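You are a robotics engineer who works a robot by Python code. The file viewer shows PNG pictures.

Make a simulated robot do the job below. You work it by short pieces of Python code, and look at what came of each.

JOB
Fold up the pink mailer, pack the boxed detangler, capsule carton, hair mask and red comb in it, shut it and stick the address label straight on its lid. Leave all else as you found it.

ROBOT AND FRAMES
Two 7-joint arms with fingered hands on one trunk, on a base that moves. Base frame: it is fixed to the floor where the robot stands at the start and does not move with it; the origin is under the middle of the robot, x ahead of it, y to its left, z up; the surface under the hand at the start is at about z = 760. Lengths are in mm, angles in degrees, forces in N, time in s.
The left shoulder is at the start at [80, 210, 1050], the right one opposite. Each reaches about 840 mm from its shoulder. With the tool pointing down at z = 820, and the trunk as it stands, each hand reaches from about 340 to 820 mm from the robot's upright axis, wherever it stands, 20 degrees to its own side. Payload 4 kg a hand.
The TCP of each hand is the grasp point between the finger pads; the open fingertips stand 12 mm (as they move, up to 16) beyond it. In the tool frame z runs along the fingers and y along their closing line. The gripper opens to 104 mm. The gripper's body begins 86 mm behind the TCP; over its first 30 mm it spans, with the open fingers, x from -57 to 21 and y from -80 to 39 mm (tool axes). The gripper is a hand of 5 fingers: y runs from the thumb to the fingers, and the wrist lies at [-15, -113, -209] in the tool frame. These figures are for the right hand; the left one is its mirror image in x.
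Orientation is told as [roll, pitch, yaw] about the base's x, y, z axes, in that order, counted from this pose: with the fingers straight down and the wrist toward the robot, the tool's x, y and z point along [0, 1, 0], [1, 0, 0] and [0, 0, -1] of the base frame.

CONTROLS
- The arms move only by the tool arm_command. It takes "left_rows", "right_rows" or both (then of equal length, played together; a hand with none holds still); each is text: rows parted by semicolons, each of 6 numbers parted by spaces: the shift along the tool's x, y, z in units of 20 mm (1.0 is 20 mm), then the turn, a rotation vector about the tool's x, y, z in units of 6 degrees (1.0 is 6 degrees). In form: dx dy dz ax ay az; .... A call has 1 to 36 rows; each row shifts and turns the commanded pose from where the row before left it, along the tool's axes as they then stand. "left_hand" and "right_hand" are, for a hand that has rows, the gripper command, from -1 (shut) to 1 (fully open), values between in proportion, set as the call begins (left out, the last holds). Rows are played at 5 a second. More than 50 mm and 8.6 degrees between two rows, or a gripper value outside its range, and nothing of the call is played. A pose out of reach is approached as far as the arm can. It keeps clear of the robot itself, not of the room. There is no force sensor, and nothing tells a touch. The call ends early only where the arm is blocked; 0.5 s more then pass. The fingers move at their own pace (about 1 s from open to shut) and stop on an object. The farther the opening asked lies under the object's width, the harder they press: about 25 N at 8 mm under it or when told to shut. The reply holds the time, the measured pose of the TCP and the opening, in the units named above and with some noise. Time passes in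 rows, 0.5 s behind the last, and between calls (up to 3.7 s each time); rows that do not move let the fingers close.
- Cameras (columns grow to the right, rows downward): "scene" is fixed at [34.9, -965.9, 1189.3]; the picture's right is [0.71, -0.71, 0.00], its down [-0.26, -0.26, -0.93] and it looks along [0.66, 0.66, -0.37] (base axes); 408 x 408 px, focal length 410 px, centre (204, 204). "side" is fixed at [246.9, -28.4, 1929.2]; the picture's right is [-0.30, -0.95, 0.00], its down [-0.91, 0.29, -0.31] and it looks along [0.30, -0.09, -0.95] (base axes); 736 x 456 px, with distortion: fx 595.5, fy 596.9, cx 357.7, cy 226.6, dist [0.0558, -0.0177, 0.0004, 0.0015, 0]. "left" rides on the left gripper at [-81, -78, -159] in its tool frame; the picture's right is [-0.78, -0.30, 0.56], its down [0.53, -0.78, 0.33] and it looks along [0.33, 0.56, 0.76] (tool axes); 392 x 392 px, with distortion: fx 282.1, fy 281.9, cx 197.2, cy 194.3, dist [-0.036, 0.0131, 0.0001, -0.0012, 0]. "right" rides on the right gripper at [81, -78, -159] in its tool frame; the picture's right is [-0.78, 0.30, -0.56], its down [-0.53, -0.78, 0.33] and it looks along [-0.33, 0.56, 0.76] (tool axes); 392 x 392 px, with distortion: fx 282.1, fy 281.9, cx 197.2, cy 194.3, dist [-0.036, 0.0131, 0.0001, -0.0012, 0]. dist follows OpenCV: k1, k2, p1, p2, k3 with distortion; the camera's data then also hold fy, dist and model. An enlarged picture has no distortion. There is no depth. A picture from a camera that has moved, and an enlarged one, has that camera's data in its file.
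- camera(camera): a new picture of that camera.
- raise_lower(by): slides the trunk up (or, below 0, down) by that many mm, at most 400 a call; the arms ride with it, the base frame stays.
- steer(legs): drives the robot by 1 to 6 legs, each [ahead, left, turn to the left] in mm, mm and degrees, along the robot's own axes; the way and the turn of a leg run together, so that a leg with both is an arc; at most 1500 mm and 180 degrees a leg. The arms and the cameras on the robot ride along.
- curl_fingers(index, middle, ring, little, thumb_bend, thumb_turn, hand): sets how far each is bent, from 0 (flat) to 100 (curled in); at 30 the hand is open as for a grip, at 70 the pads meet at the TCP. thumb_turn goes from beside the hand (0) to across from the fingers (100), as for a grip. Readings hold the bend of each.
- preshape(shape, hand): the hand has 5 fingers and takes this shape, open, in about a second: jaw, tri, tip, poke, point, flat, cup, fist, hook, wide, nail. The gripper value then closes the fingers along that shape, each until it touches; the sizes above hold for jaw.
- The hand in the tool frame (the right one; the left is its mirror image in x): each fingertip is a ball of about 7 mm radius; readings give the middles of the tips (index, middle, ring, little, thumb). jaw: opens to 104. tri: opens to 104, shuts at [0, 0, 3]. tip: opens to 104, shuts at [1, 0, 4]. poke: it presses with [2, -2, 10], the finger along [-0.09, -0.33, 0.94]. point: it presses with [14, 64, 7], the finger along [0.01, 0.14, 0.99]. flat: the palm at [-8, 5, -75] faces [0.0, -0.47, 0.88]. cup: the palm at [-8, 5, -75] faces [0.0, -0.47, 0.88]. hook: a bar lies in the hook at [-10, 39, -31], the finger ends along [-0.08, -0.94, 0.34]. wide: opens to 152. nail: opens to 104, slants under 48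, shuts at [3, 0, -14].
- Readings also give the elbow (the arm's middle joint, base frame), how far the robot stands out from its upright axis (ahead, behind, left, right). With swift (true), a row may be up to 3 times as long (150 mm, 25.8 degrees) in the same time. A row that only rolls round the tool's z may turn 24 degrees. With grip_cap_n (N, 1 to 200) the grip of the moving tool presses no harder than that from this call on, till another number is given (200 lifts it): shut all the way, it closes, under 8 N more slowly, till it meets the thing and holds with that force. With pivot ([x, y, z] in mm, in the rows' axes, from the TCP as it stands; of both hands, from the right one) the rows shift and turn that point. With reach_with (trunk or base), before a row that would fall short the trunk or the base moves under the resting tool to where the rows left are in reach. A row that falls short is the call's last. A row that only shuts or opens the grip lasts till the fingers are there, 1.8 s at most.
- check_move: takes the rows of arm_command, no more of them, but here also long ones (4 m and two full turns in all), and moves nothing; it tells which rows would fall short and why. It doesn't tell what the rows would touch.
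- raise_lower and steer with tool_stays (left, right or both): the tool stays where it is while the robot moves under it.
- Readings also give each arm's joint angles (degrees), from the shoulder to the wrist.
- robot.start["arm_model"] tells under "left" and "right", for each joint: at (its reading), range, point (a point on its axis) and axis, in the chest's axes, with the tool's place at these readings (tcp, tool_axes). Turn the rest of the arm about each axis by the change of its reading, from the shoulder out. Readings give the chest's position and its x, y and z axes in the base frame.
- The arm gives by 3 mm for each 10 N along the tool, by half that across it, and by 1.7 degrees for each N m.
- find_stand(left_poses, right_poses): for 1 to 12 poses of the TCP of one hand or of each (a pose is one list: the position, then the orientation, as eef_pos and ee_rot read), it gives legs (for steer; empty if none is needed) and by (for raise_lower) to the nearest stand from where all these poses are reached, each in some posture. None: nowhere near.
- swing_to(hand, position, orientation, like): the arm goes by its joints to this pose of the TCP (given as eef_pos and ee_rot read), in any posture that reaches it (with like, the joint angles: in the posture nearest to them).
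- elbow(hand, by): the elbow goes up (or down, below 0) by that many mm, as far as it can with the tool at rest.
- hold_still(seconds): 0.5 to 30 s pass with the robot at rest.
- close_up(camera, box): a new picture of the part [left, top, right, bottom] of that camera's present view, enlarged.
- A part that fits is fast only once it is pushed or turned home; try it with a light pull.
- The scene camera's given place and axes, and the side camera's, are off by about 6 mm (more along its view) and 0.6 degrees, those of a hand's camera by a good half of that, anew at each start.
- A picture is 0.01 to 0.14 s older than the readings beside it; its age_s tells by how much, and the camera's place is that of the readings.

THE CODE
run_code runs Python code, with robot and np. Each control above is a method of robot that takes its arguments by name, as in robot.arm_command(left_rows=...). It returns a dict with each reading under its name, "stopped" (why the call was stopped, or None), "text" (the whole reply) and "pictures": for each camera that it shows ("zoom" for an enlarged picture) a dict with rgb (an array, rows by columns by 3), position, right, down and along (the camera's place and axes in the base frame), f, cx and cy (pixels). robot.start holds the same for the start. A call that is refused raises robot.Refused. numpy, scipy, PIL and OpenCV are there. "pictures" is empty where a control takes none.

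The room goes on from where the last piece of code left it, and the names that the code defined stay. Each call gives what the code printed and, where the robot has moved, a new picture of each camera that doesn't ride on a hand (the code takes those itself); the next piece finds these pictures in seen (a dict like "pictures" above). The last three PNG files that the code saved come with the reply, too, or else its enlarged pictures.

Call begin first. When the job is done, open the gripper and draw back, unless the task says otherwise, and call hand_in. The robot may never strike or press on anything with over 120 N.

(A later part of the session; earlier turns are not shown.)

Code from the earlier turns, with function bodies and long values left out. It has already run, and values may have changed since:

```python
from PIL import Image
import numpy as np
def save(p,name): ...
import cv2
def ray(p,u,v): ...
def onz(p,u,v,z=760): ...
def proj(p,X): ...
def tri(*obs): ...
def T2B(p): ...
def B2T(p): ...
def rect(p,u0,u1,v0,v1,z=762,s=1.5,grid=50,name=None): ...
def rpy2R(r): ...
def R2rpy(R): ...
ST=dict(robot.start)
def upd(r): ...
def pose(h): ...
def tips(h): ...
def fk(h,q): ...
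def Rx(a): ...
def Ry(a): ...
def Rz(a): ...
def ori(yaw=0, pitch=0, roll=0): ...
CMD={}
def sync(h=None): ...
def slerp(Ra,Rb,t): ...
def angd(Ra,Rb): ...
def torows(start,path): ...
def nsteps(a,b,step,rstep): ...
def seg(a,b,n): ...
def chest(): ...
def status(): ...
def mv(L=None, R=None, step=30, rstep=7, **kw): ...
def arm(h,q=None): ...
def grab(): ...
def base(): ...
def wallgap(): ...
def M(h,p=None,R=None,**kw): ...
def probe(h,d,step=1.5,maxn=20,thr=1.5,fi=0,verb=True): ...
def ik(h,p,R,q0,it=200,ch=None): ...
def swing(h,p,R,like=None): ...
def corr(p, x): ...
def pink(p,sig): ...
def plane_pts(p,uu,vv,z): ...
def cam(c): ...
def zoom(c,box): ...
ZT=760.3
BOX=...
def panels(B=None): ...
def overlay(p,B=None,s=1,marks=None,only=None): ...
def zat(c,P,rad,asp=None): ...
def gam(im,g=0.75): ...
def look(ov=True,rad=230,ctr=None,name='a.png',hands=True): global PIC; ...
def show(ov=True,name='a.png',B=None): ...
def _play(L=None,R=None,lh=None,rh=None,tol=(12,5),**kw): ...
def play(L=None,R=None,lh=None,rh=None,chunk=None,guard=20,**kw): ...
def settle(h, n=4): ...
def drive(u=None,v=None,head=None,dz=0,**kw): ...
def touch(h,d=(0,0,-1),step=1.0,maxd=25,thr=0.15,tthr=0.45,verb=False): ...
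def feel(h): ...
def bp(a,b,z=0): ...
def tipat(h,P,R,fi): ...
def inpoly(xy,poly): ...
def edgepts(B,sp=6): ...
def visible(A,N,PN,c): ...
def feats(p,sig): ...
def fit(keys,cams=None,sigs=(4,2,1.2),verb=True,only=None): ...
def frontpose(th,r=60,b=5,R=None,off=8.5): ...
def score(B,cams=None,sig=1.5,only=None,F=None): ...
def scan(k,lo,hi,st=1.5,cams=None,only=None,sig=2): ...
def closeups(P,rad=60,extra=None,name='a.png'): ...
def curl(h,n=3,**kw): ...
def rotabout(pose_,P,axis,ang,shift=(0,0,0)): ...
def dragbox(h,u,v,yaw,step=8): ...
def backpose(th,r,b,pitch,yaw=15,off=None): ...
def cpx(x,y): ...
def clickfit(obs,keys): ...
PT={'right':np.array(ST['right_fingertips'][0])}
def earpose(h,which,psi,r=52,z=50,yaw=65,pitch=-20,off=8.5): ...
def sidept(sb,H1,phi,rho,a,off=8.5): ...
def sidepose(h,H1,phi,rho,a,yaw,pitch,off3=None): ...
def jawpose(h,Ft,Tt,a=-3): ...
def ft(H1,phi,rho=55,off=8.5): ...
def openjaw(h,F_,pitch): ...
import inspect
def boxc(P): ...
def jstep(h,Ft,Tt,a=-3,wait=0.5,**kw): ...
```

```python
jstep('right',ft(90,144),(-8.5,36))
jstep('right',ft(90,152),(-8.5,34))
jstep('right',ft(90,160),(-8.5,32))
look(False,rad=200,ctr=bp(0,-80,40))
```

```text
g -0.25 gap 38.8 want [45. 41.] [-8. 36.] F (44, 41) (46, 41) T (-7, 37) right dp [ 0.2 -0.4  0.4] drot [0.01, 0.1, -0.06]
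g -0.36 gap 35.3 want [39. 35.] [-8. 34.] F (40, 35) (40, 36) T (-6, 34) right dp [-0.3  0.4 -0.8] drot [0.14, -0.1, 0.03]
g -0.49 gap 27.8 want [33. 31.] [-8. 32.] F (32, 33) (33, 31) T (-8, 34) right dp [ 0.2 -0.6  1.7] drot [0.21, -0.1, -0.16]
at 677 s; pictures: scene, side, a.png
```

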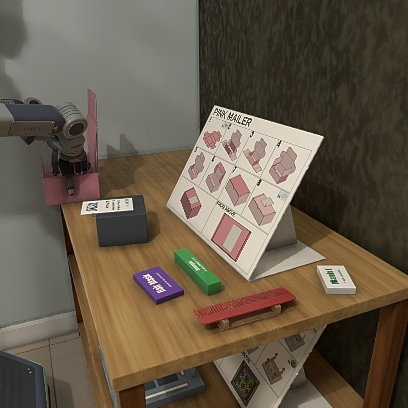

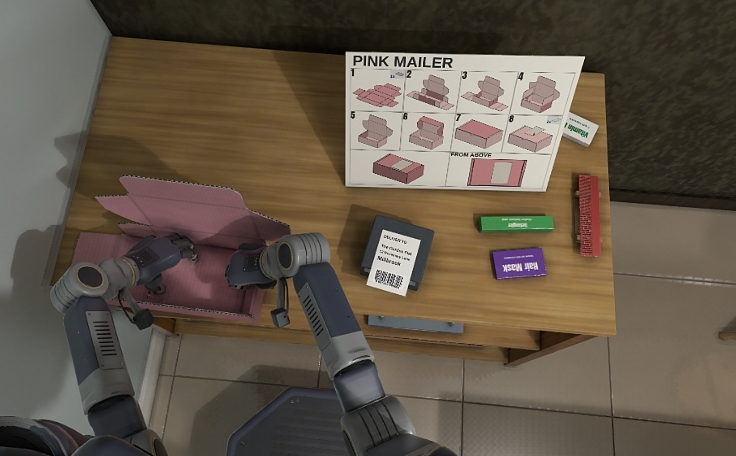

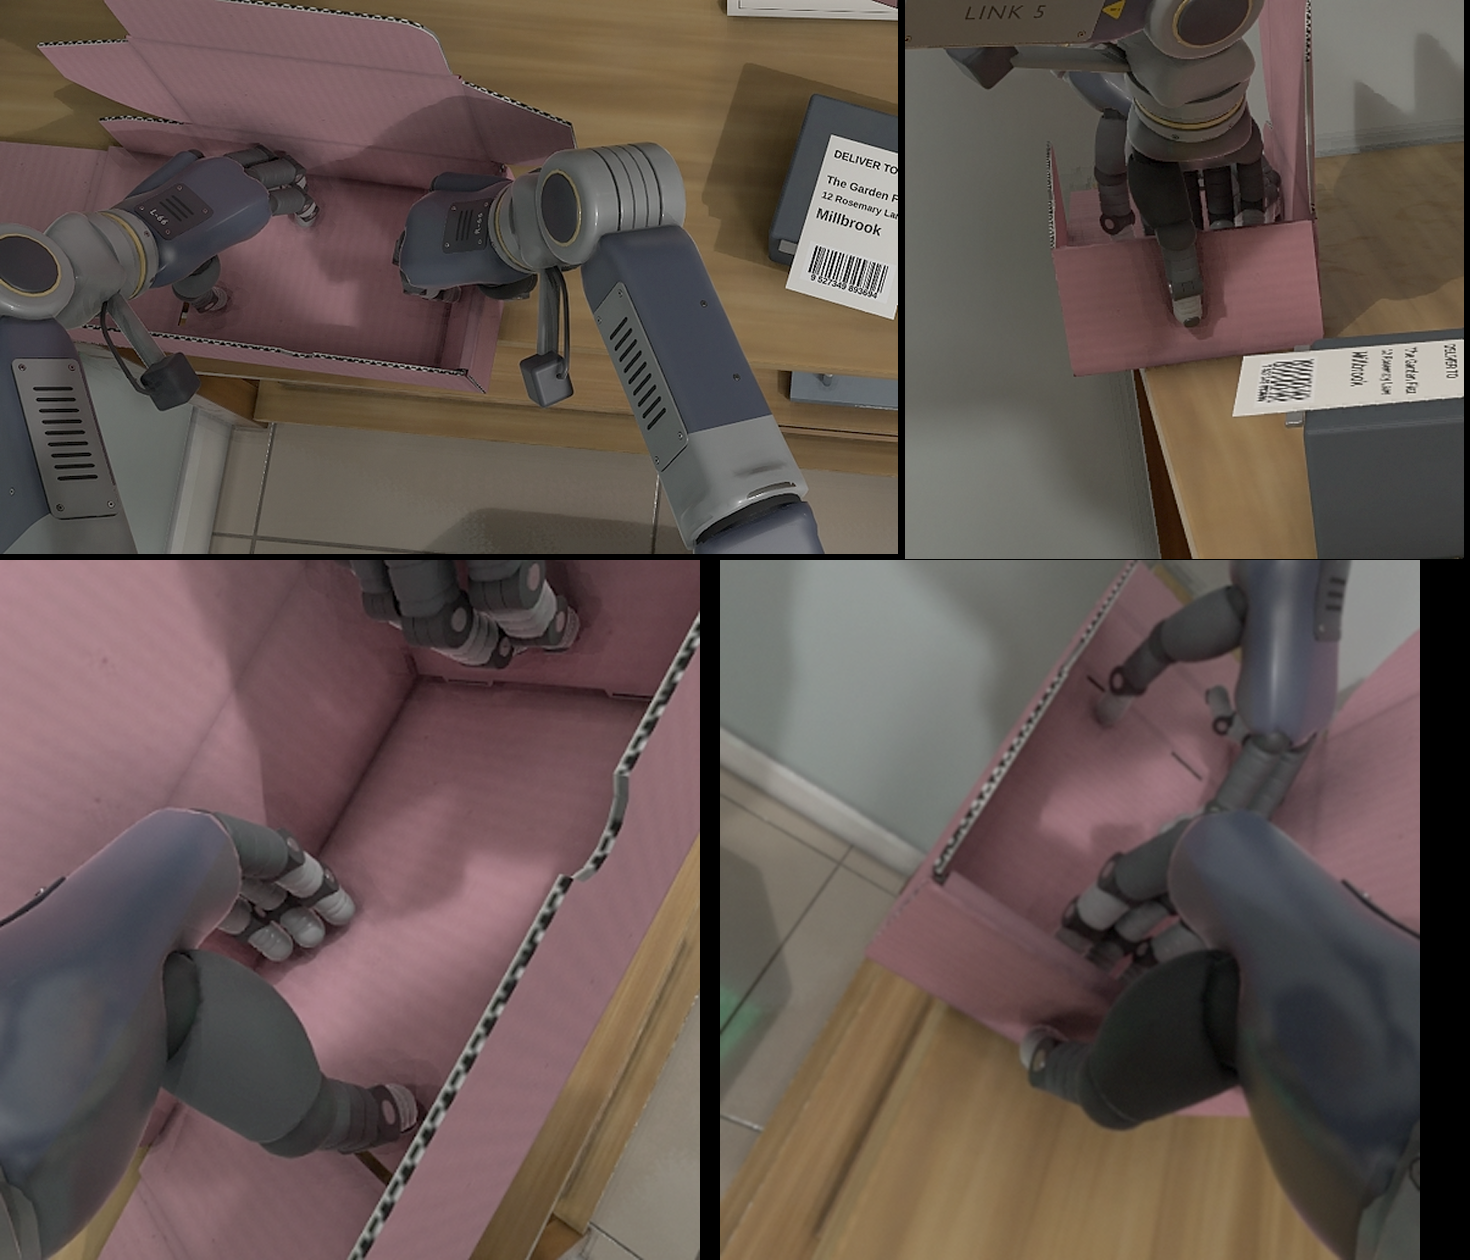

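```python
jstep('right',(27,29),(-8.5,30))
jstep('right',(21,28),(-8.5,29))
def zc(h,P,rad,name=None):
    p=cam(h);px=proj(p,T2B(P))[0];r=p['f']*rad/np.linalg.norm(T2B(P)-p['position'])
    z=zoom(h,[max(0,px[0]-r),max(0,px[1]-r),min(392,px[0]+r),min(392,px[1]+r)]);return z
z1=zc('left',bp(0,-108,10),70)
jstep('right',(15,28),(-8.5,28.5))
ps,g=jawpose('right',(14.5,28),(-8.5,28))
M('right',ps[0],ps[1],rh=-1);upd(robot.hold_still(seconds=1))
print(ST['right_finger_gap'],feel('right'))
z2=zc('left',bp(0,-108,10),70)
Image.fromarray(np.hstack([cv2.resize(gam(z['rgb']),(600,600)) for z in (z1,z2)])).save('b.png')
look(False,rad=200,ctr=bp(0,-80,40))
```

```text
g -0.60 gap 24.1 want [27 29] [-8. 30.] F (30, 31) (31, 32) T (-3, 34) right dp [1.  2.4 2.2] drot [0.21, -0.0, -0.07]
g -0.71 gap 20.8 want [21 28] [-8. 29.] F (28, 31) (27, 32) T (-4, 33) right dp [0.8 2.4 2.6] drot [0.34, -0.0, 0.13]
g -0.83 gap 19.4 want [15 28] [-8. 28.] F (24, 30) (23, 32) T (-4, 32) right dp [0.7 3.3 2.1] drot [0.22, -0.1, 0.33]
18.1 right dp [-0.   1.4  3.1] drot [0.1, 0.1, 0.23]
at 683 s; pictures: scene, side, b.png, a.png
```

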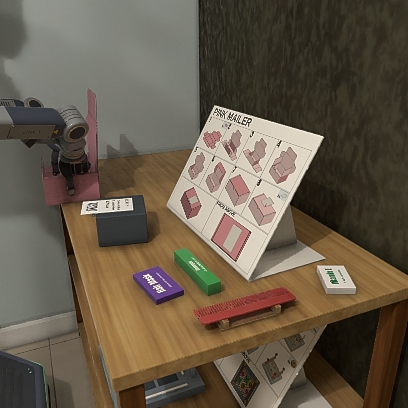

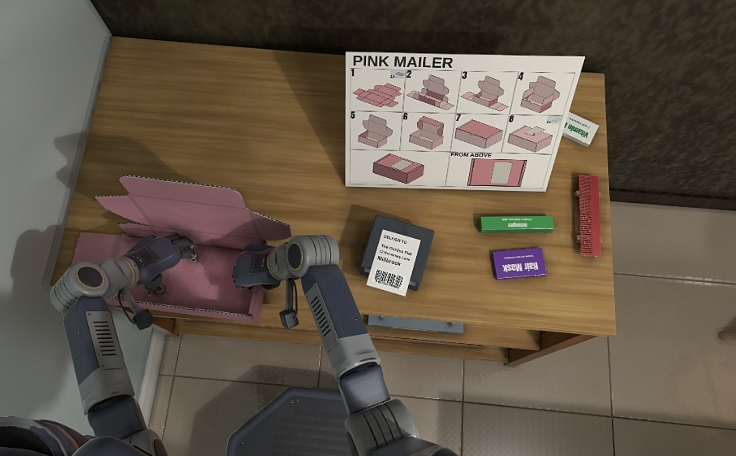

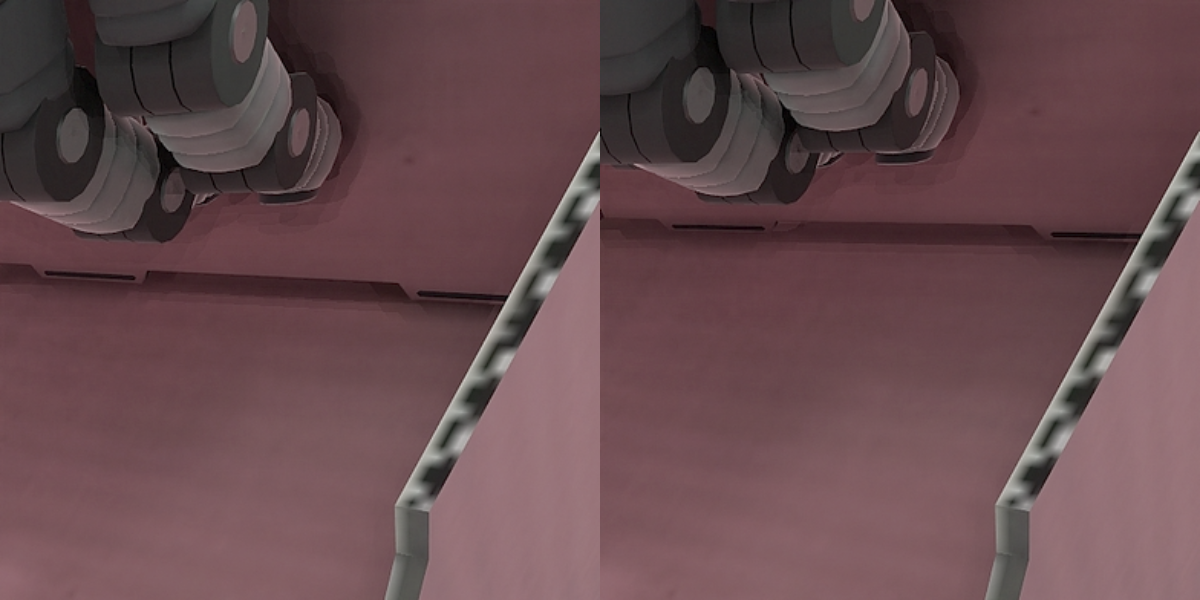

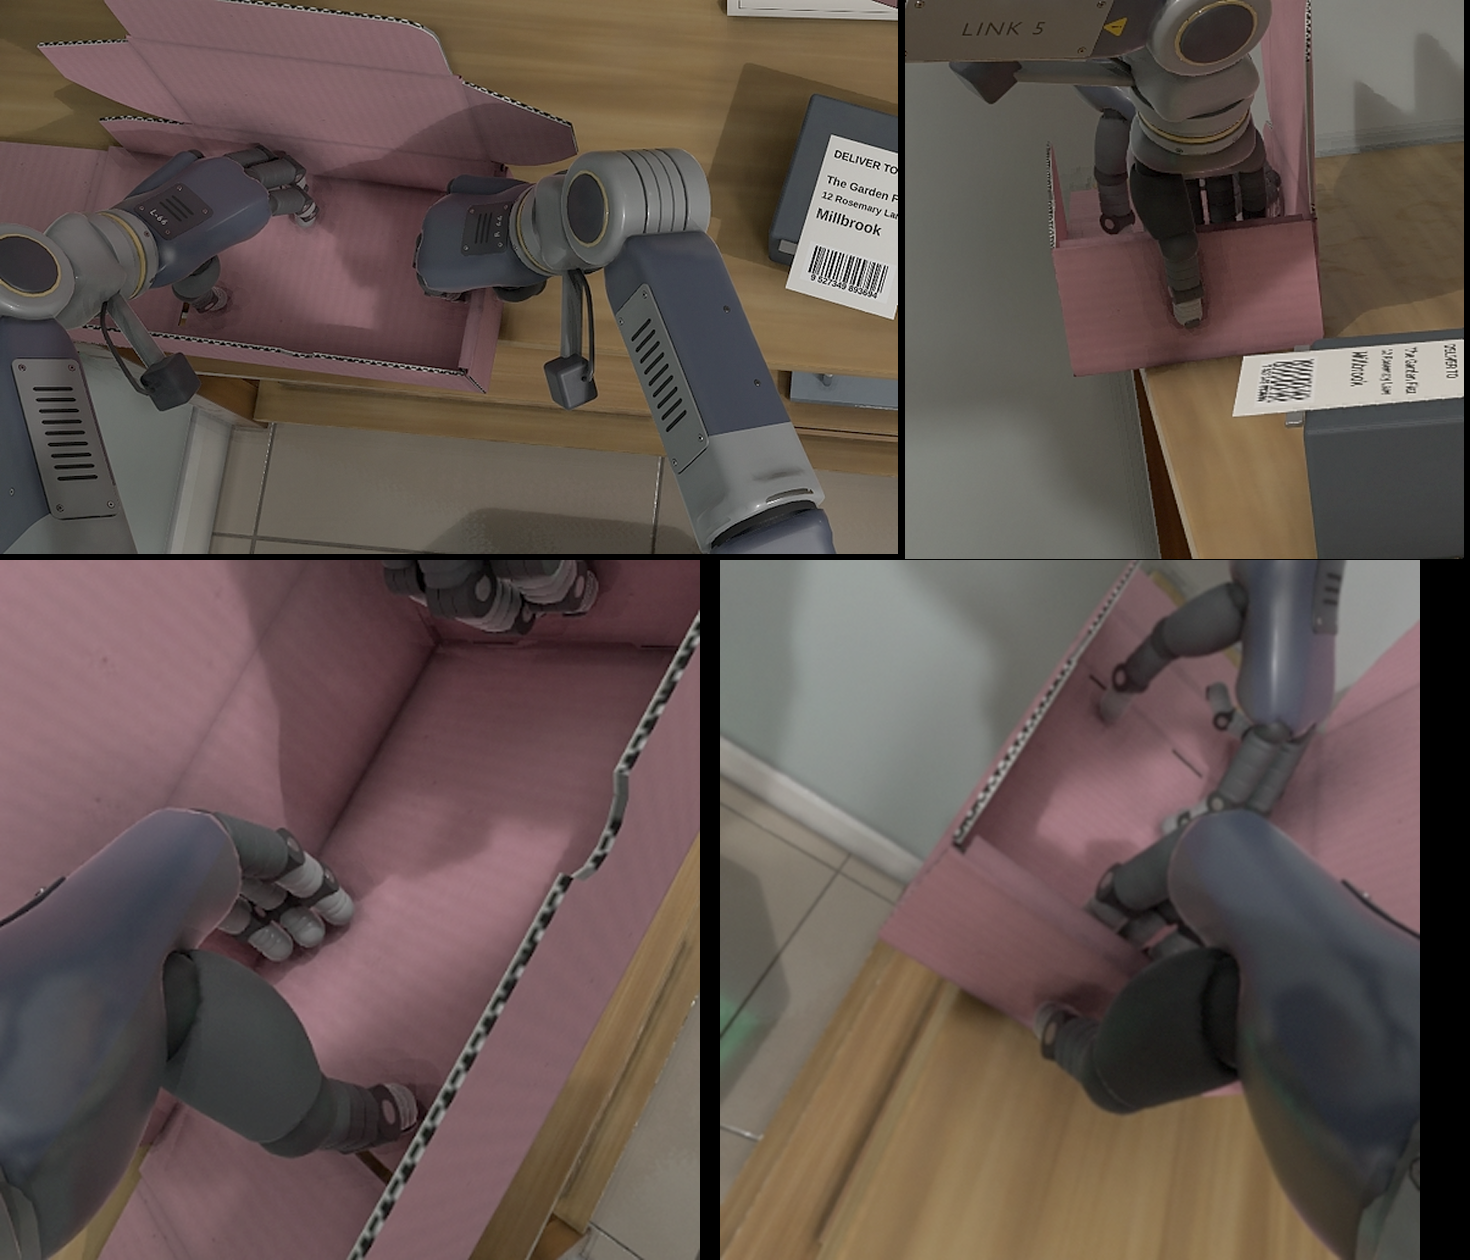

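```python
z=zc('left',bp(0,-108,10),85)
im=gam(z['rgb']).copy();print(im.shape)
S=900/im.shape[1];im=cv2.resize(im,(900,int(im.shape[0]*S)),interpolation=cv2.INTER_CUBIC)
for b,c in ((-109.7,(0,255,0)),(-100,(255,255,0)),(-90,(0,255,255))):
    for a in (-53,-23,23,53):
        px=proj(z,T2B(bp(a,b,2.8)))[0]*S;cv2.circle(im,(int(px[0]),int(px[1])),3,c,-1)
Image.fromarray(im).save('b.png')
print(ST['right_fingertips'],ST['right_bend'])
print([np.round(boxc(t)) for t in tips('right')])
closeups(bp(0,-115,50),90,['right'])
```

```text
(392, 392, 3)
[[4.6, 14.9, 3.0], [-10.5, 14.8, 2.0], [-26.7, 15.7, -1.4], [-42.2, 14.3, -11.6], [0.1, -10.3, 1.0]] [65.0, 65.0, 65.0, 67.0, 65.0, 100.0]
[array([ -8., -96.,  33.]), array([  7., -96.,  34.]), array([ 24., -95.,  37.]), array([ 39., -97.,  47.]), array([  -3., -121.,   35.])]
at 683 s; pictures: b.png, a.png
```

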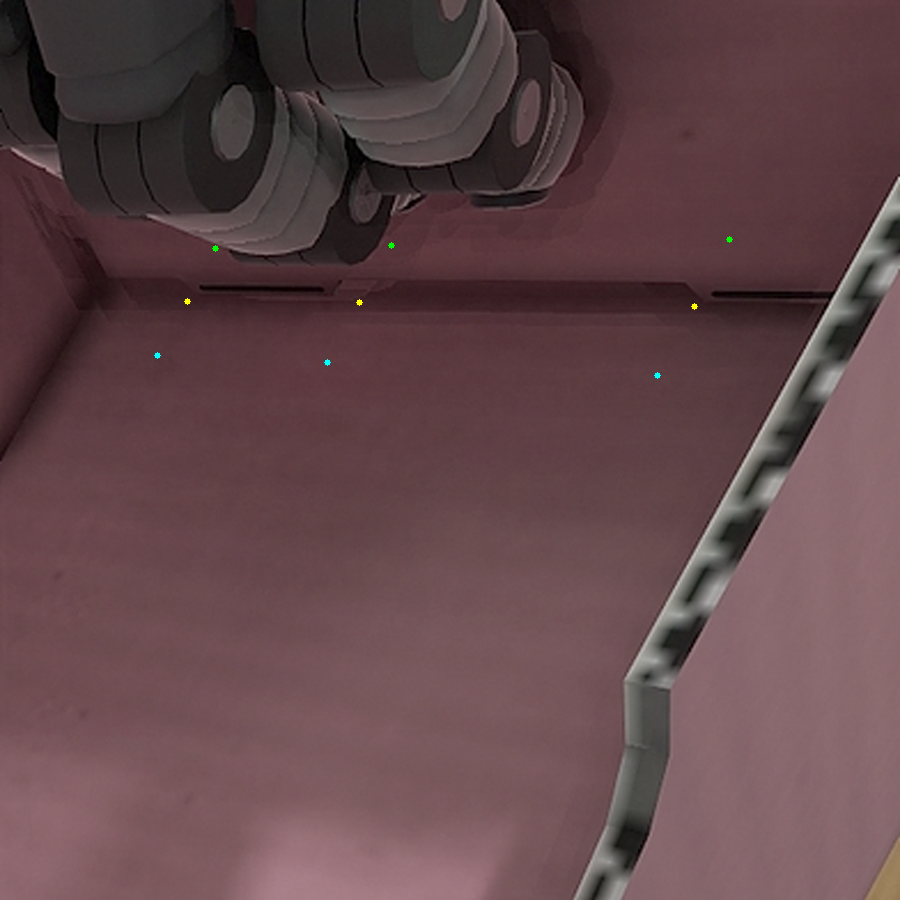

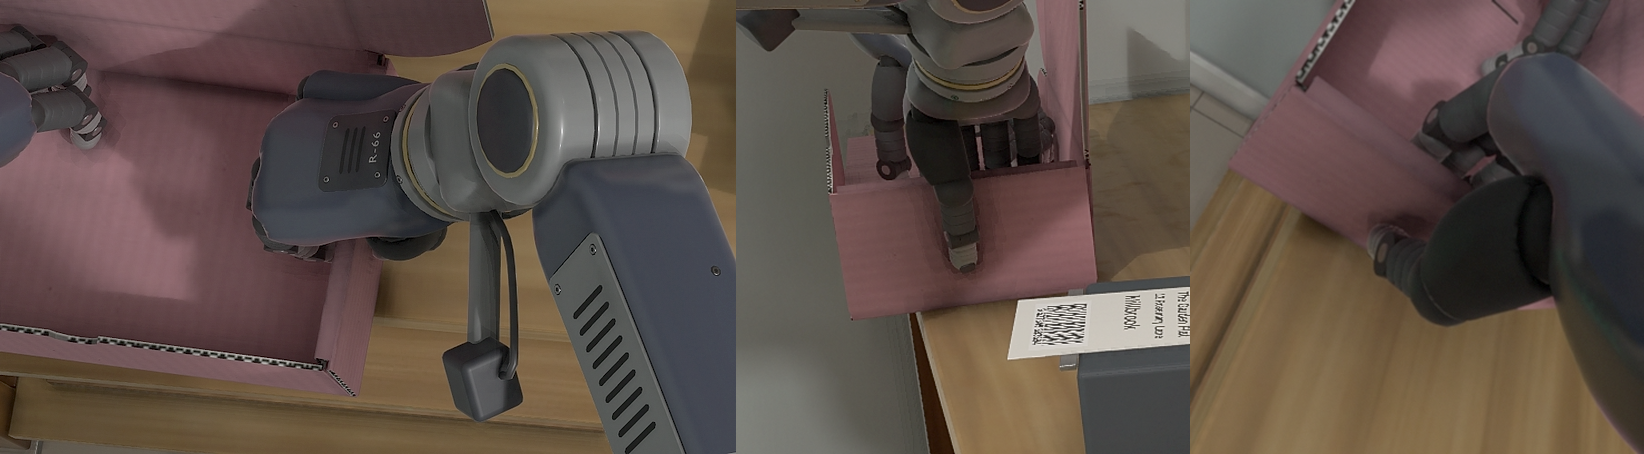

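```python
r=robot.arm_command(right_rows='0 0 0 0 0 0;0 0 0 0 0 0;0 0 0 0 0 0',right_hand=-1,grip_cap_n=200);upd(r)
print(r['text'][:1800])
upd(robot.hold_still(seconds=1))
print(ST['right_finger_gap'],feel('right'))
def tabview(h='left',s=-1,name='b.png'):
    z=zc(h,bp(0,108*s,10),85)
    im=gam(z['rgb']).copy()
    S=800/im.shape[1];im=cv2.resize(im,(800,int(im.shape[0]*S)),interpolation=cv2.INTER_CUBIC)
    for b,c in ((108.2,(0,255,0)),(100,(255,255,0)),(90,(0,255,255))):
        for a in (-53,-23,23,53):
            px=proj(z,T2B(bp(a,b*s,2.8)))[0]*S;cv2.circle(im,(int(px[0]),int(px[1])),3,c,-1)
    Image.fromarray(im).save(name)
tabview()
```

```text
time_s: 683.7
left_eef_pos: [626.3, 231.5, 774.5]
left_ee_rot: [0.2, -0.3, -57.6]
left_finger_gap: 68.6
left_shape: fingers
left_bend: [44.0, 45.0, 44.0, 88.0, 46.0, 100.0]
left_fingertips: [[-6.4, 40.6, 4.0], [10.5, 40.2, 2.9], [27.3, 41.3, 0.8], [32.6, -14.6, -44.9], [0.2, -41.8, 3.7]]
left_joint angles: [65.4, 4.3, -34.6, 76.8, 39.1, -67.8, -76.6]
left_elbow: [281.1, 292.2, 1015.1]
right_eef_pos: [543.3, 73.3, 794.5]
right_ee_rot: [0.1, 0.0, 66.9]
right_finger_gap: 14.5
right_shape: jaw
right_bend: [68.0, 68.0, 67.0, 67.0, 66.0, 100.0]
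right_fingertips: [[4.5, 12.4, 3.5], [-10.7, 11.8, 2.1], [-27.3, 11.7, -1.1], [-43.9, 13.1, -11.6], [-0.3, -7.7, 0.3]]
right_joint angles: [-45.6, 24.2, 21.1, 57.9, 26.9, -66.1, -72.5]
right_elbow: [213.8, -60.2, 1031.5]
right joints allow a turn about the tool's z of: [160.0, -60.0]
trunk travel left (down, up): [-689.0, 151.0]
robot x, y, heading: [127.5, 119.7, -23.0]
stands out: [488.0, 270.0, 434.0, 302.0]
chest position: [127.6, 116.9, 1314.1]
chest axes: [[0.9218, -0.3877, -0.0001], [0.3877, 0.9218, 0.0002], [0.0, -0.0002, 1.0]]
12.4 right dp [-1.8  0.3  1.8] drot [0.0, 0.1, 0.23]
at 685 s; pictures: scene, side, b.png
```

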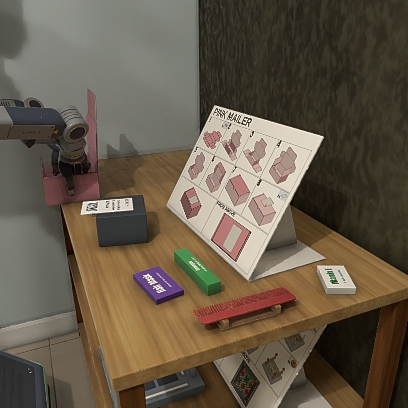

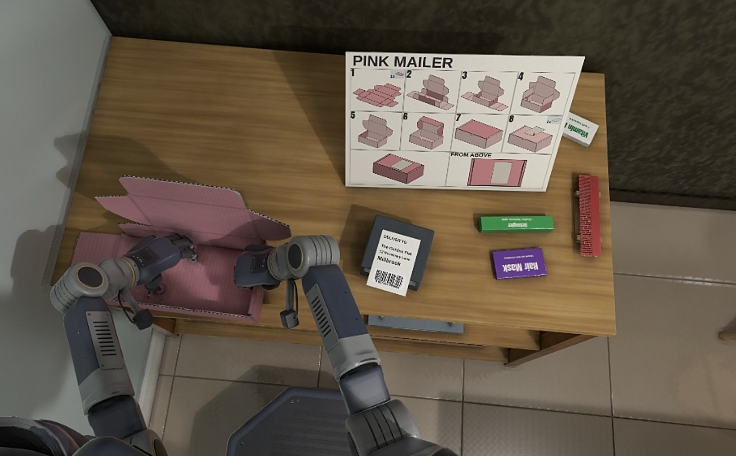

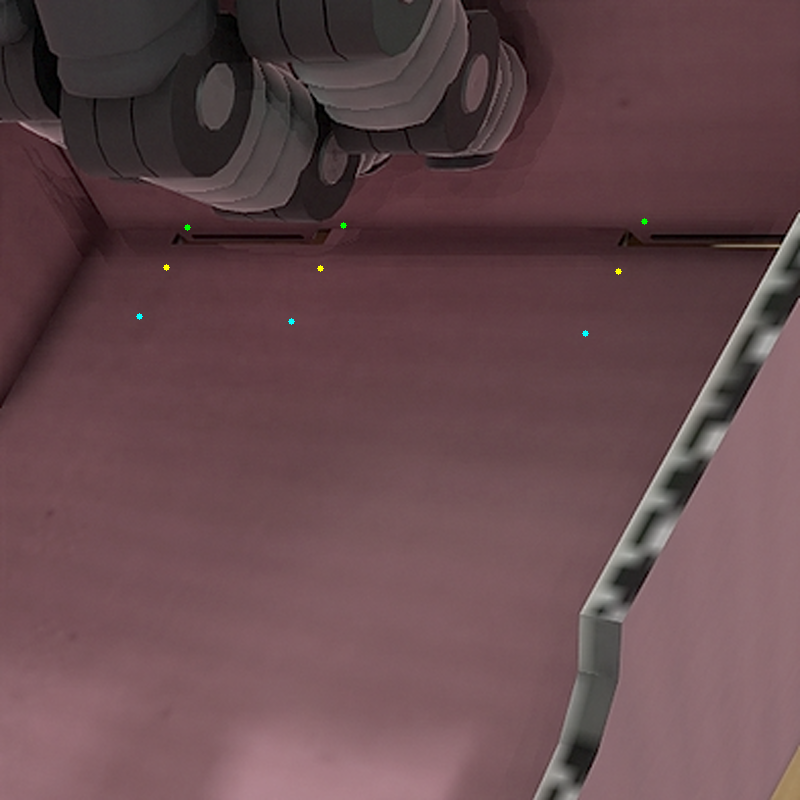

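```python
upd(robot.hold_still(seconds=1));print(ST['right_finger_gap'])
M('right',CMD['right'][0],CMD['right'][1],rh=-0.3);upd(robot.hold_still(seconds=1));print(ST['right_finger_gap'])
tabview()
look(False,rad=200,ctr=bp(0,-80,40))
```

```text
12.4
35.2
at 688 s; pictures: scene, side, b.png, a.png
```

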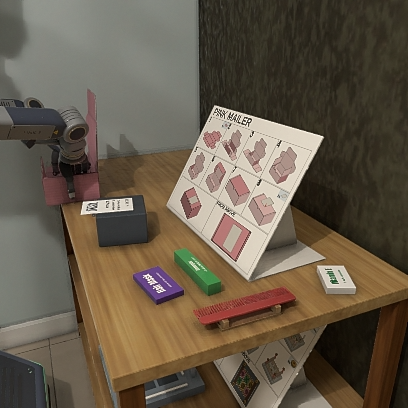

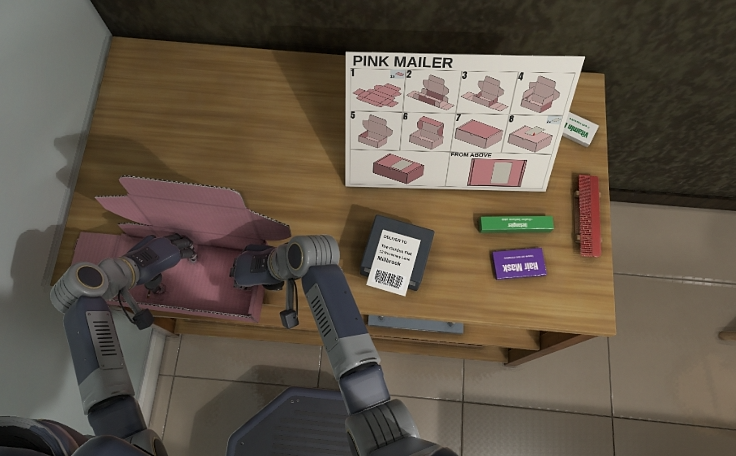

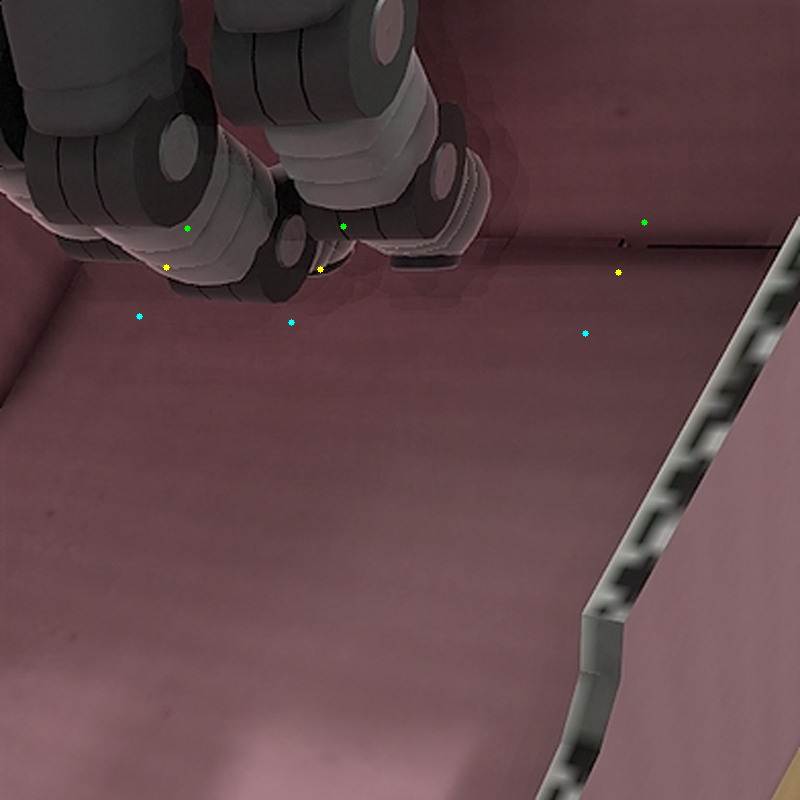

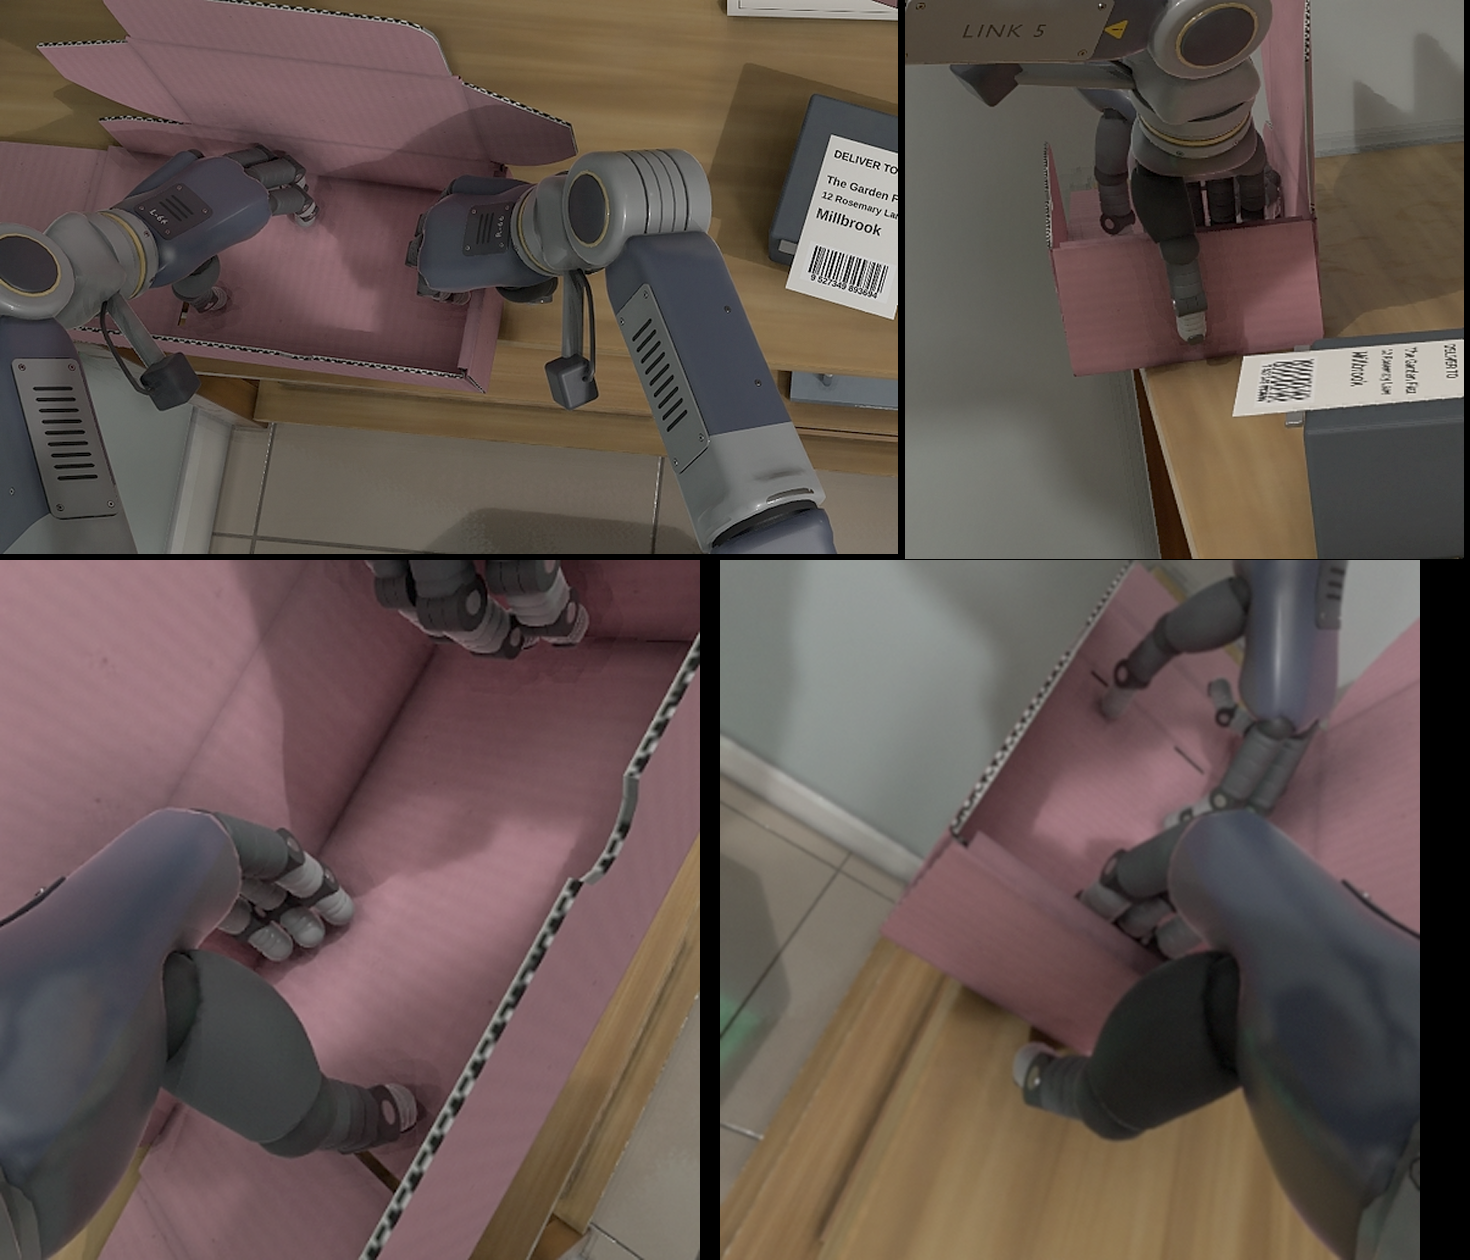

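```python
BOX.update(R=90,R2=90,R3=90,F=90)
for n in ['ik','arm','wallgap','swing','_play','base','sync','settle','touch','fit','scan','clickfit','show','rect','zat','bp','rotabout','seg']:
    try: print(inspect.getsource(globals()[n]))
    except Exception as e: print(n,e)
print(robot.start['arm_model']['left'])
```

```text
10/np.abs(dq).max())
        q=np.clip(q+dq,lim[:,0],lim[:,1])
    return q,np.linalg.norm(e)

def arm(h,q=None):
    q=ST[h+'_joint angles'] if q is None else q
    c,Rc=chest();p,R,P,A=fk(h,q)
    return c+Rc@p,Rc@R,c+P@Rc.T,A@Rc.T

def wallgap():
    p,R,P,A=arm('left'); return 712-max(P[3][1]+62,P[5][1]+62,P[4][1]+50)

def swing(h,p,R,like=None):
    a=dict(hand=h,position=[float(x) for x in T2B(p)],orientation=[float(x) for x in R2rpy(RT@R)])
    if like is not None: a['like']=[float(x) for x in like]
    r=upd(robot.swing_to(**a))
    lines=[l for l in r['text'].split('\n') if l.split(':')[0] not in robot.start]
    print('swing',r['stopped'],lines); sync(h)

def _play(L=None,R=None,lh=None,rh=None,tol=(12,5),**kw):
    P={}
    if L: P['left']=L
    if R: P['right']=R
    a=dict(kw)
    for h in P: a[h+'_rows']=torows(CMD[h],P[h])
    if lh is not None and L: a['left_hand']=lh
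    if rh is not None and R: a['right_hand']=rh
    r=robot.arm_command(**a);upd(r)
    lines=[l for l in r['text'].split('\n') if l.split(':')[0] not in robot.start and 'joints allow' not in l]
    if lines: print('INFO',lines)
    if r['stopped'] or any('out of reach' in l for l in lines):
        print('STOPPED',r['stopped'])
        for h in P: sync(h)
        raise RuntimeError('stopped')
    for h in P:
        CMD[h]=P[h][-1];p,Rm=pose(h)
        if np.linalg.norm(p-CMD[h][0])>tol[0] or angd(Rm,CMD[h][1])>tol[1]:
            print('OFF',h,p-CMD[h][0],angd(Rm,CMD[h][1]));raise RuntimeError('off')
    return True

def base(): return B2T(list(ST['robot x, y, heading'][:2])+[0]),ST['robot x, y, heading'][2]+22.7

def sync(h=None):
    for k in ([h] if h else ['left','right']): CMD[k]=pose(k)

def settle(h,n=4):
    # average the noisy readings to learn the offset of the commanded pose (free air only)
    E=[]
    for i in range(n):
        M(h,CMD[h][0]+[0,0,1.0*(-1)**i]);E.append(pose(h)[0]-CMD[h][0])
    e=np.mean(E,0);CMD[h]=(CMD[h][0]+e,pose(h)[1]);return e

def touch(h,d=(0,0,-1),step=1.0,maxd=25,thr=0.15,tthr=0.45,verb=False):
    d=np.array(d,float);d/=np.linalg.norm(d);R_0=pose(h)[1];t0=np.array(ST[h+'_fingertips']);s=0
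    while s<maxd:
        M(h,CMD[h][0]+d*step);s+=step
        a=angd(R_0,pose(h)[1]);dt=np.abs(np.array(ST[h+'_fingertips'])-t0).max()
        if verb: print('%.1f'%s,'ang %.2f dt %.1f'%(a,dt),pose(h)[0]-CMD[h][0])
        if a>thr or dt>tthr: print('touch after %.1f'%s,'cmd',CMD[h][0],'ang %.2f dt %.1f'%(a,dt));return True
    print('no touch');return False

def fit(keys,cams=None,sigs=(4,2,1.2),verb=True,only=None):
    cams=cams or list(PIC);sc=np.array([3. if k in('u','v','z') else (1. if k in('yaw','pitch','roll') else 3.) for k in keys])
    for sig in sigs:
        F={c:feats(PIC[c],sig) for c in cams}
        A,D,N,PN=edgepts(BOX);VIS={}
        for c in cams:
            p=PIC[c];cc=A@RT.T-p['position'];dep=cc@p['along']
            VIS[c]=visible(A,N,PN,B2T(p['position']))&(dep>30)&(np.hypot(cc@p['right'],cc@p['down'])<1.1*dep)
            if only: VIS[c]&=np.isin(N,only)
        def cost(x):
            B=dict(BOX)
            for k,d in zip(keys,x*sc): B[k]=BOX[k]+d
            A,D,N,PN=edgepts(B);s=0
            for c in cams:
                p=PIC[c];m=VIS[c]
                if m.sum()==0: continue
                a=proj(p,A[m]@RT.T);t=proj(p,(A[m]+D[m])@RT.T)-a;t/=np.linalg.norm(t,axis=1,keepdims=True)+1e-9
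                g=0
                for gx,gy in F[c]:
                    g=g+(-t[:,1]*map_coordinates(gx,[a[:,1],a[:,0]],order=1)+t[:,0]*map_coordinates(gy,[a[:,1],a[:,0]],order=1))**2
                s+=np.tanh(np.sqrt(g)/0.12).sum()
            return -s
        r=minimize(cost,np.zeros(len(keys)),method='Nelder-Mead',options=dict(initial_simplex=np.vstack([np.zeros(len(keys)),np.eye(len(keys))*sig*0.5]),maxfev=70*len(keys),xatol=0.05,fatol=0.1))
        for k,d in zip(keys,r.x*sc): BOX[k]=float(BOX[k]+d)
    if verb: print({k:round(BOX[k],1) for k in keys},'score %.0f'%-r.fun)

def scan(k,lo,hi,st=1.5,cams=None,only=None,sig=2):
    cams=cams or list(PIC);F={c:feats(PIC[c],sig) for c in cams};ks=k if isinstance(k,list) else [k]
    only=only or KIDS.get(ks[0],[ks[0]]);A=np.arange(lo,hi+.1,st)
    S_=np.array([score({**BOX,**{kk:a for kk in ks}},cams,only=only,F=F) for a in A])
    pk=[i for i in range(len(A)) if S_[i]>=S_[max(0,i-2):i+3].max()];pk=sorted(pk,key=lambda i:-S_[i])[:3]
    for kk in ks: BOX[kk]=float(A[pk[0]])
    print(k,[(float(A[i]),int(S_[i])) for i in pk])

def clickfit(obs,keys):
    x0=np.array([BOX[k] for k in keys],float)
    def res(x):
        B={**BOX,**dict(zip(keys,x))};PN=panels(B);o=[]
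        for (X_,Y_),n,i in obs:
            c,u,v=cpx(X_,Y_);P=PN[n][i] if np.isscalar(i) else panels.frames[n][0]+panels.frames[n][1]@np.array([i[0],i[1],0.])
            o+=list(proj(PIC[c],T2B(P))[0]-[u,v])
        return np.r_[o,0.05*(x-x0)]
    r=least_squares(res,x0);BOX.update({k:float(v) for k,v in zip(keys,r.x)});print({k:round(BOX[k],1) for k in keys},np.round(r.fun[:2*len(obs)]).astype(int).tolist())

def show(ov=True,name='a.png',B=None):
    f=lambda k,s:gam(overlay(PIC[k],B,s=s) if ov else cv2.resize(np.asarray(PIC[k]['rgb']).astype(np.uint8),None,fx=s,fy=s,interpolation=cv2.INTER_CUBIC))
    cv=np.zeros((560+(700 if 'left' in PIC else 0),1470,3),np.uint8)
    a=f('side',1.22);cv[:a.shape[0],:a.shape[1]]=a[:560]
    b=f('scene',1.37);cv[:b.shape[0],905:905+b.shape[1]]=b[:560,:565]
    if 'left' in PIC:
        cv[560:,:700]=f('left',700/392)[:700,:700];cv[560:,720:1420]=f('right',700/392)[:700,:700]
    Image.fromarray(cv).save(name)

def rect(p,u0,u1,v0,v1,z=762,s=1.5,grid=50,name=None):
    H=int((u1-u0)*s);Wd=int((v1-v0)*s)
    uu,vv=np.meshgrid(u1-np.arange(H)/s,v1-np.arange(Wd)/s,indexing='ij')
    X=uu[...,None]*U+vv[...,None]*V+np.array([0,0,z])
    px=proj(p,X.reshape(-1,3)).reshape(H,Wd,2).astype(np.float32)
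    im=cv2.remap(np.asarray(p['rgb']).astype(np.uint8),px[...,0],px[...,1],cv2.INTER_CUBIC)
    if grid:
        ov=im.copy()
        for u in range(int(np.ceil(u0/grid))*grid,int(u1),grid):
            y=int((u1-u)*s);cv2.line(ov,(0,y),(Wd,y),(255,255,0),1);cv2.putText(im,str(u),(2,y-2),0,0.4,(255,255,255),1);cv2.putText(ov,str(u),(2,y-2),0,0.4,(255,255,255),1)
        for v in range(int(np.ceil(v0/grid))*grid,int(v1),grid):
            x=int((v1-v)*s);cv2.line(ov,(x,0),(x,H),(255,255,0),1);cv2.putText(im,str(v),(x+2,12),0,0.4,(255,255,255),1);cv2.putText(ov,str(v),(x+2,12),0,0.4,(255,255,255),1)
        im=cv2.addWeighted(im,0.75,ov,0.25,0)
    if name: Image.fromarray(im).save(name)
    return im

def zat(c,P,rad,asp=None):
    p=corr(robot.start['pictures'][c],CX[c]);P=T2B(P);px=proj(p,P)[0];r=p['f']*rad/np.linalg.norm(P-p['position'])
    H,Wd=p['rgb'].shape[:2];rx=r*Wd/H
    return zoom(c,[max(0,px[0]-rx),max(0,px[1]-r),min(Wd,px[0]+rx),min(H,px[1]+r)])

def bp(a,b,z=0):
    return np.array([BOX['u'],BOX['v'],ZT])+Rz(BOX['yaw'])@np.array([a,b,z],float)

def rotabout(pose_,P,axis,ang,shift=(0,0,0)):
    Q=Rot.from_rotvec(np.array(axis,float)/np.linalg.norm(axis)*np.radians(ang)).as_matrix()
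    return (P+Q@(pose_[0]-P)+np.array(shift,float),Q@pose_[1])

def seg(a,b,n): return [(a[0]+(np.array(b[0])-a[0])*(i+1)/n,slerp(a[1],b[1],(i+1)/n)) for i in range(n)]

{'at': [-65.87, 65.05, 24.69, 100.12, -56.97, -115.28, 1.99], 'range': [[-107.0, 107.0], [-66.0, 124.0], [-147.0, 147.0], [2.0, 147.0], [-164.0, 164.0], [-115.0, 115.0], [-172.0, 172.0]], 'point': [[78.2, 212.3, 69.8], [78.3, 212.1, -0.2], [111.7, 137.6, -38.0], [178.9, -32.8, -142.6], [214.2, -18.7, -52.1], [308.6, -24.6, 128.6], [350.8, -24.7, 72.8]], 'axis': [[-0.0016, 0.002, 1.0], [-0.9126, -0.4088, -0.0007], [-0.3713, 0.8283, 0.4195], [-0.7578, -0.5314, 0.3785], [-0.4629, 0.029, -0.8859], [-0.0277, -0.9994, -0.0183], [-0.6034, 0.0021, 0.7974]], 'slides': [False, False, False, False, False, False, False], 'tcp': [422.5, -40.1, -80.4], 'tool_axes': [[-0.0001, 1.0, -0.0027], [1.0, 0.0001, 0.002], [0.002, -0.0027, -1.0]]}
at 688 s; pictures: none, as the robot has not moved
```

```python
print(PT)
print(base())
```

```text
{'right': array([ 12.5,  98.5, -27. ])}
(array([ 71.4, 159.6,   0. ]), -0.3000000000000007)
at 688 s; pictures: none, as the robot has not moved
```

```python
PT['left']=np.array([-12.5,98.5,-27.])
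save=dict(BOX)
def evalset(bv,ru,rv,cz=1314):
    BOX['v']=bv;BOX['yaw']=0
    ch=(np.array([ru,rv,cz]),np.eye(3))
    S={'FL0':earpose('left','FL',0,yaw=60,z=46),'FL140':earpose('left','FL',140,yaw=60,z=46),'BL0':earpose('left','BL',0,yaw=65,z=46),'BL140':earpose('left','BL',140,yaw=65,z=46),
       's0':tipat('left',bp(-50,243,-16),ori(-50,20),PT['left']),'s90':sidepose('left',90,22,45,-40,50,10),'s120':sidepose('left',90,122,45,-30,50,-35),
       'j0':openjaw('left',ft(66,72),30),'j1':jawpose('left',(14.5,28),(-8.5,28))[0]}
    out=[]
    for k,(p,R) in S.items():
        best=None
        for q0 in ([65,4,-35,77,39,-68,-77],[44,19,-27,63,-44,-68,85],[60,20,-10,70,0,-60,90]):
            q,e=ik('left',p,R,q0,ch=ch)
            pp,RR,P,A=fk('left',q);P=ch[0]+P
            g=712-max(P[3][1]+62,P[5][1]+62,P[4][1]+50)
            if best is None or (e<1 and (best[1]>1 or g>best[2])): best=(q,e,g)
        out.append('%s e%.0f g%.0f q6 %d q7 %d'%(k,best[1],best[2],best[0][5],best[0][6]))
    q,e=ik('right',bp(7,-45,14),ori(35,0),[-44,19,27,63,44,-68,-30],ch=ch)
    print(bv,ru,rv,out,'R',np.round(q),round(e))
for a in [(250,72,50),(250,72,110),(250,72,160),(230,72,110)]: evalset(*a)
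BOX.update(save)
```

```text
250 72 50 ['FL0 e0 g103 q6 -97 q7 -107', 'FL140 e0 g189 q6 -94 q7 -94', 'BL0 e0 g99 q6 -79 q7 -93', 'BL140 e0 g186 q6 -88 q7 -86', 's0 e266 g-91 q6 -80 q7 -159', 's90 e0 g93 q6 -103 q7 -103', 's120 e0 g262 q6 -101 q7 -69', 'j0 e0 g33 q6 -111 q7 -137', 'j1 e0 g174 q6 -97 q7 -116'] R [-61.  21.  20.  58. -15. -42.  14.] 0
250 72 110 ['FL0 e0 g103 q6 -97 q7 -104', 'FL140 e0 g189 q6 -92 q7 -87', 'BL0 e0 g99 q6 -81 q7 -85', 'BL140 e0 g186 q6 -87 q7 -78', 's0 e148 g-95 q6 -79 q7 -153', 's90 e0 g93 q6 -102 q7 -101', 's120 e0 g262 q6 -101 q7 -61', 'j0 e0 g33 q6 -108 q7 -123', 'j1 e0 g174 q6 -95 q7 -111'] R [-58.  12.  20.  69.  -7. -43.   5.] 0
250 72 160 ['FL0 e0 g103 q6 -96 q7 -100', 'FL140 e0 g189 q6 -90 q7 -80', 'BL0 e0 g99 q6 -82 q7 -79', 'BL140 e0 g186 q6 -86 q7 -71', 's0 e0 g-61 q6 -83 q7 -145', 's90 e0 g93 q6 -99 q7 -100', 's120 e0 g262 q6 -101 q7 -51', 'j0 e0 g33 q6 -105 q7 -116', 'j1 e0 g174 q6 -87 q7 -100'] R [-54.   6.  21.  75.  -0. -43.  -3.] 0
230 72 110 ['FL0 e0 g123 q6 -97 q7 -102', 'FL140 e0 g209 q6 -91 q7 -84', 'BL0 e0 g119 q6 -82 q7 -82', 'BL140 e0 g206 q6 -87 q7 -76', 's0 e95 g-67 q6 -79 q7 -151', 's90 e0 g113 q6 -101 q7 -101', 's120 e0 g282 q6 -101 q7 -57', 'j0 e0 g53 q6 -115 q7 -123', 'j1 e0 g194 q6 -94 q7 -109'] R [-56.   9.  20.  71.  -5. -43.   2.] 0
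at 688 s; pictures: none, as the robot has not moved
```

```python
save=dict(BOX)
def evalset(bu,bv,by,ru,rv,cz=1314,sy=35):
    BOX['u']=bu;BOX['v']=bv;BOX['yaw']=by
    ch=(np.array([ru,rv,cz]),np.eye(3))
    S={'FL0':earpose('left','FL',0,yaw=60,z=46),'FL140':earpose('left','FL',140,yaw=60,z=46),'BL0':earpose('left','BL',0,yaw=65,z=46),'BL140':earpose('left','BL',140,yaw=65,z=46),
       's0':tipat('left',bp(-40,243,-16),ori(by-sy,20),PT['left']),'s45':sidepose('left',45,20,45,-35,45,15),'s90':sidepose('left',90,22,45,-30,50,10),'s120':sidepose('left',90,122,45,-30,50,-35),
       'j0':openjaw('left',ft(66,72),30),'j1':jawpose('left',(14.5,28),(-8.5,28))[0]}
    out=[]
    for k,(p,R) in S.items():
        best=None
        for q0 in ([65,4,-35,77,39,-68,-77],[44,19,-27,63,-44,-68,-85],[60,20,-10,70,0,-60,-90]):
            q,e=ik('left',p,R,q0,ch=ch)
            pp,RR,P,A=fk('left',q);P=ch[0]+P
            g=712-max(P[3][1]+62,P[5][1]+62,P[4][1]+50)
            if best is None or (e<1 and (best[1]>1 or g>best[2])): best=(q,e,g)
        out.append('%s e%.0f g%.0f %d %d'%(k,best[1],best[2],best[0][5],best[0][6]))
    q,e=ik('right',bp(7,-45,14),ori(35+by,0),[-44,19,27,63,44,-68,-30],ch=ch)
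    print(bu,bv,by,ru,rv,out,'R',np.round(q),round(e), 'tip u %.0f'%bp(-40,243)[0])
for a in [(520,250,15,72,160),(520,250,15,40,160),(530,250,20,72,160),(530,250,20,40,130),(540,250,25,60,160)]: evalset(*a)
BOX.update(save)
```

```text
520 250 15 72 160 ['FL0 e0 g145 -89 -86', 'FL140 e0 g216 -84 -62', 'BL0 e0 g97 -82 -68', 'BL140 e0 g193 -85 -63', 's0 e0 g60 -78 -128', 's45 e0 g65 -89 -104', 's90 e0 g146 -83 -89', 's120 e0 g273 -100 -33', 'j0 e0 g42 -105 -110', 'j1 e0 g179 -80 -89'] R [-41.  17.  22.  63.  17. -48. -39.] 0 tip u 418
520 250 15 40 160 ['FL0 e0 g145 -89 -79', 'FL140 e0 g216 -84 -58', 'BL0 e0 g97 -79 -65', 'BL140 e0 g193 -80 -54', 's0 e0 g60 -72 -125', 's45 e0 g65 -87 -101', 's90 e0 g146 -79 -83', 's120 e0 g265 -100 -31', 'j0 e0 g42 -101 -110', 'j1 e0 g179 -81 -91'] R [-37.  23.  22.  55.  17. -47. -44.] 0 tip u 418
530 250 20 72 160 ['FL0 e0 g164 -86 -80', 'FL140 e0 g228 -82 -55', 'BL0 e0 g101 -83 -64', 'BL140 e0 g199 -84 -58', 's0 e0 g91 -76 -128', 's45 e0 g92 -86 -103', 's90 e0 g167 -82 -92', 's120 e0 g273 -100 -26', 'j0 e0 g51 -102 -107', 'j1 e0 g184 -81 -88'] R [-38.  21.  21.  58.  20. -50. -48.] 0 tip u 409
530 250 20 40 130 ['FL0 e0 g164 -88 -78', 'FL140 e0 g228 -83 -57', 'BL0 e0 g101 -80 -65', 'BL140 e0 g199 -83 -61', 's0 e0 g91 -72 -124', 's45 e0 g92 -86 -101', 's90 e0 g167 -78 -82', 's120 e0 g288 -100 -31', 'j0 e0 g51 -101 -109', 'j1 e0 g184 -81 -90'] R [-36.  30.  20.  45.  18. -46. -49.] 0 tip u 409
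540 250 25 60 160 ['FL0 e0 g184 -83 -71', 'FL140 e0 g242 -80 -46', 'BL0 e0 g107 -85 -67', 'BL140 e0 g206 -82 -52', 's0 e0 g124 -70 -127', 's45 e0 g120 -79 -101', 's90 e0 g191 -70 -82', 's120 e0 g270 -100 -19', 'j0 e0 g62 -97 -105', 'j1 e0 g190 -77 -83'] R [-33.  28.  21.  49.  22. -51. -58.] 0 tip u 401
at 688 s; pictures: none, as the robot has not moved
```

```python
ps,g=jawpose('right',(16,54),(-8,54),a=-8)
M('right',ps[0],ps[1],step=10)
M('right',ps[0],ps[1],rh=-1);upd(robot.hold_still(seconds=1));print(ST['right_finger_gap'],feel('right'))
M('left',CMD['left'][0]+[-6,0,20],step=10)
M('left',CMD['left'][0]+[-10,10,110],step=25)
status()
look(True,rad=260)
```

```text
4.7 right dp [-0.6 -0.   0.2] drot [-0.2, 0.1, 0.73]
left p [472.  465.7 896.3] err [ 1.5  1.2 -1. ] 0.0 elb [ 149.5  381.6 1013.2] q [ 66   5 -31 100  37 -89 -65] gap 67.2
right p [470.3 277.3 817.9] err [ 0.7 -0.9 -1.2] 0.1 elb [ 216.3   24.2 1029.2] q [-47  23  20  64  26 -70 -69] gap 3.7
at 695 s; pictures: scene, side, a.png
```

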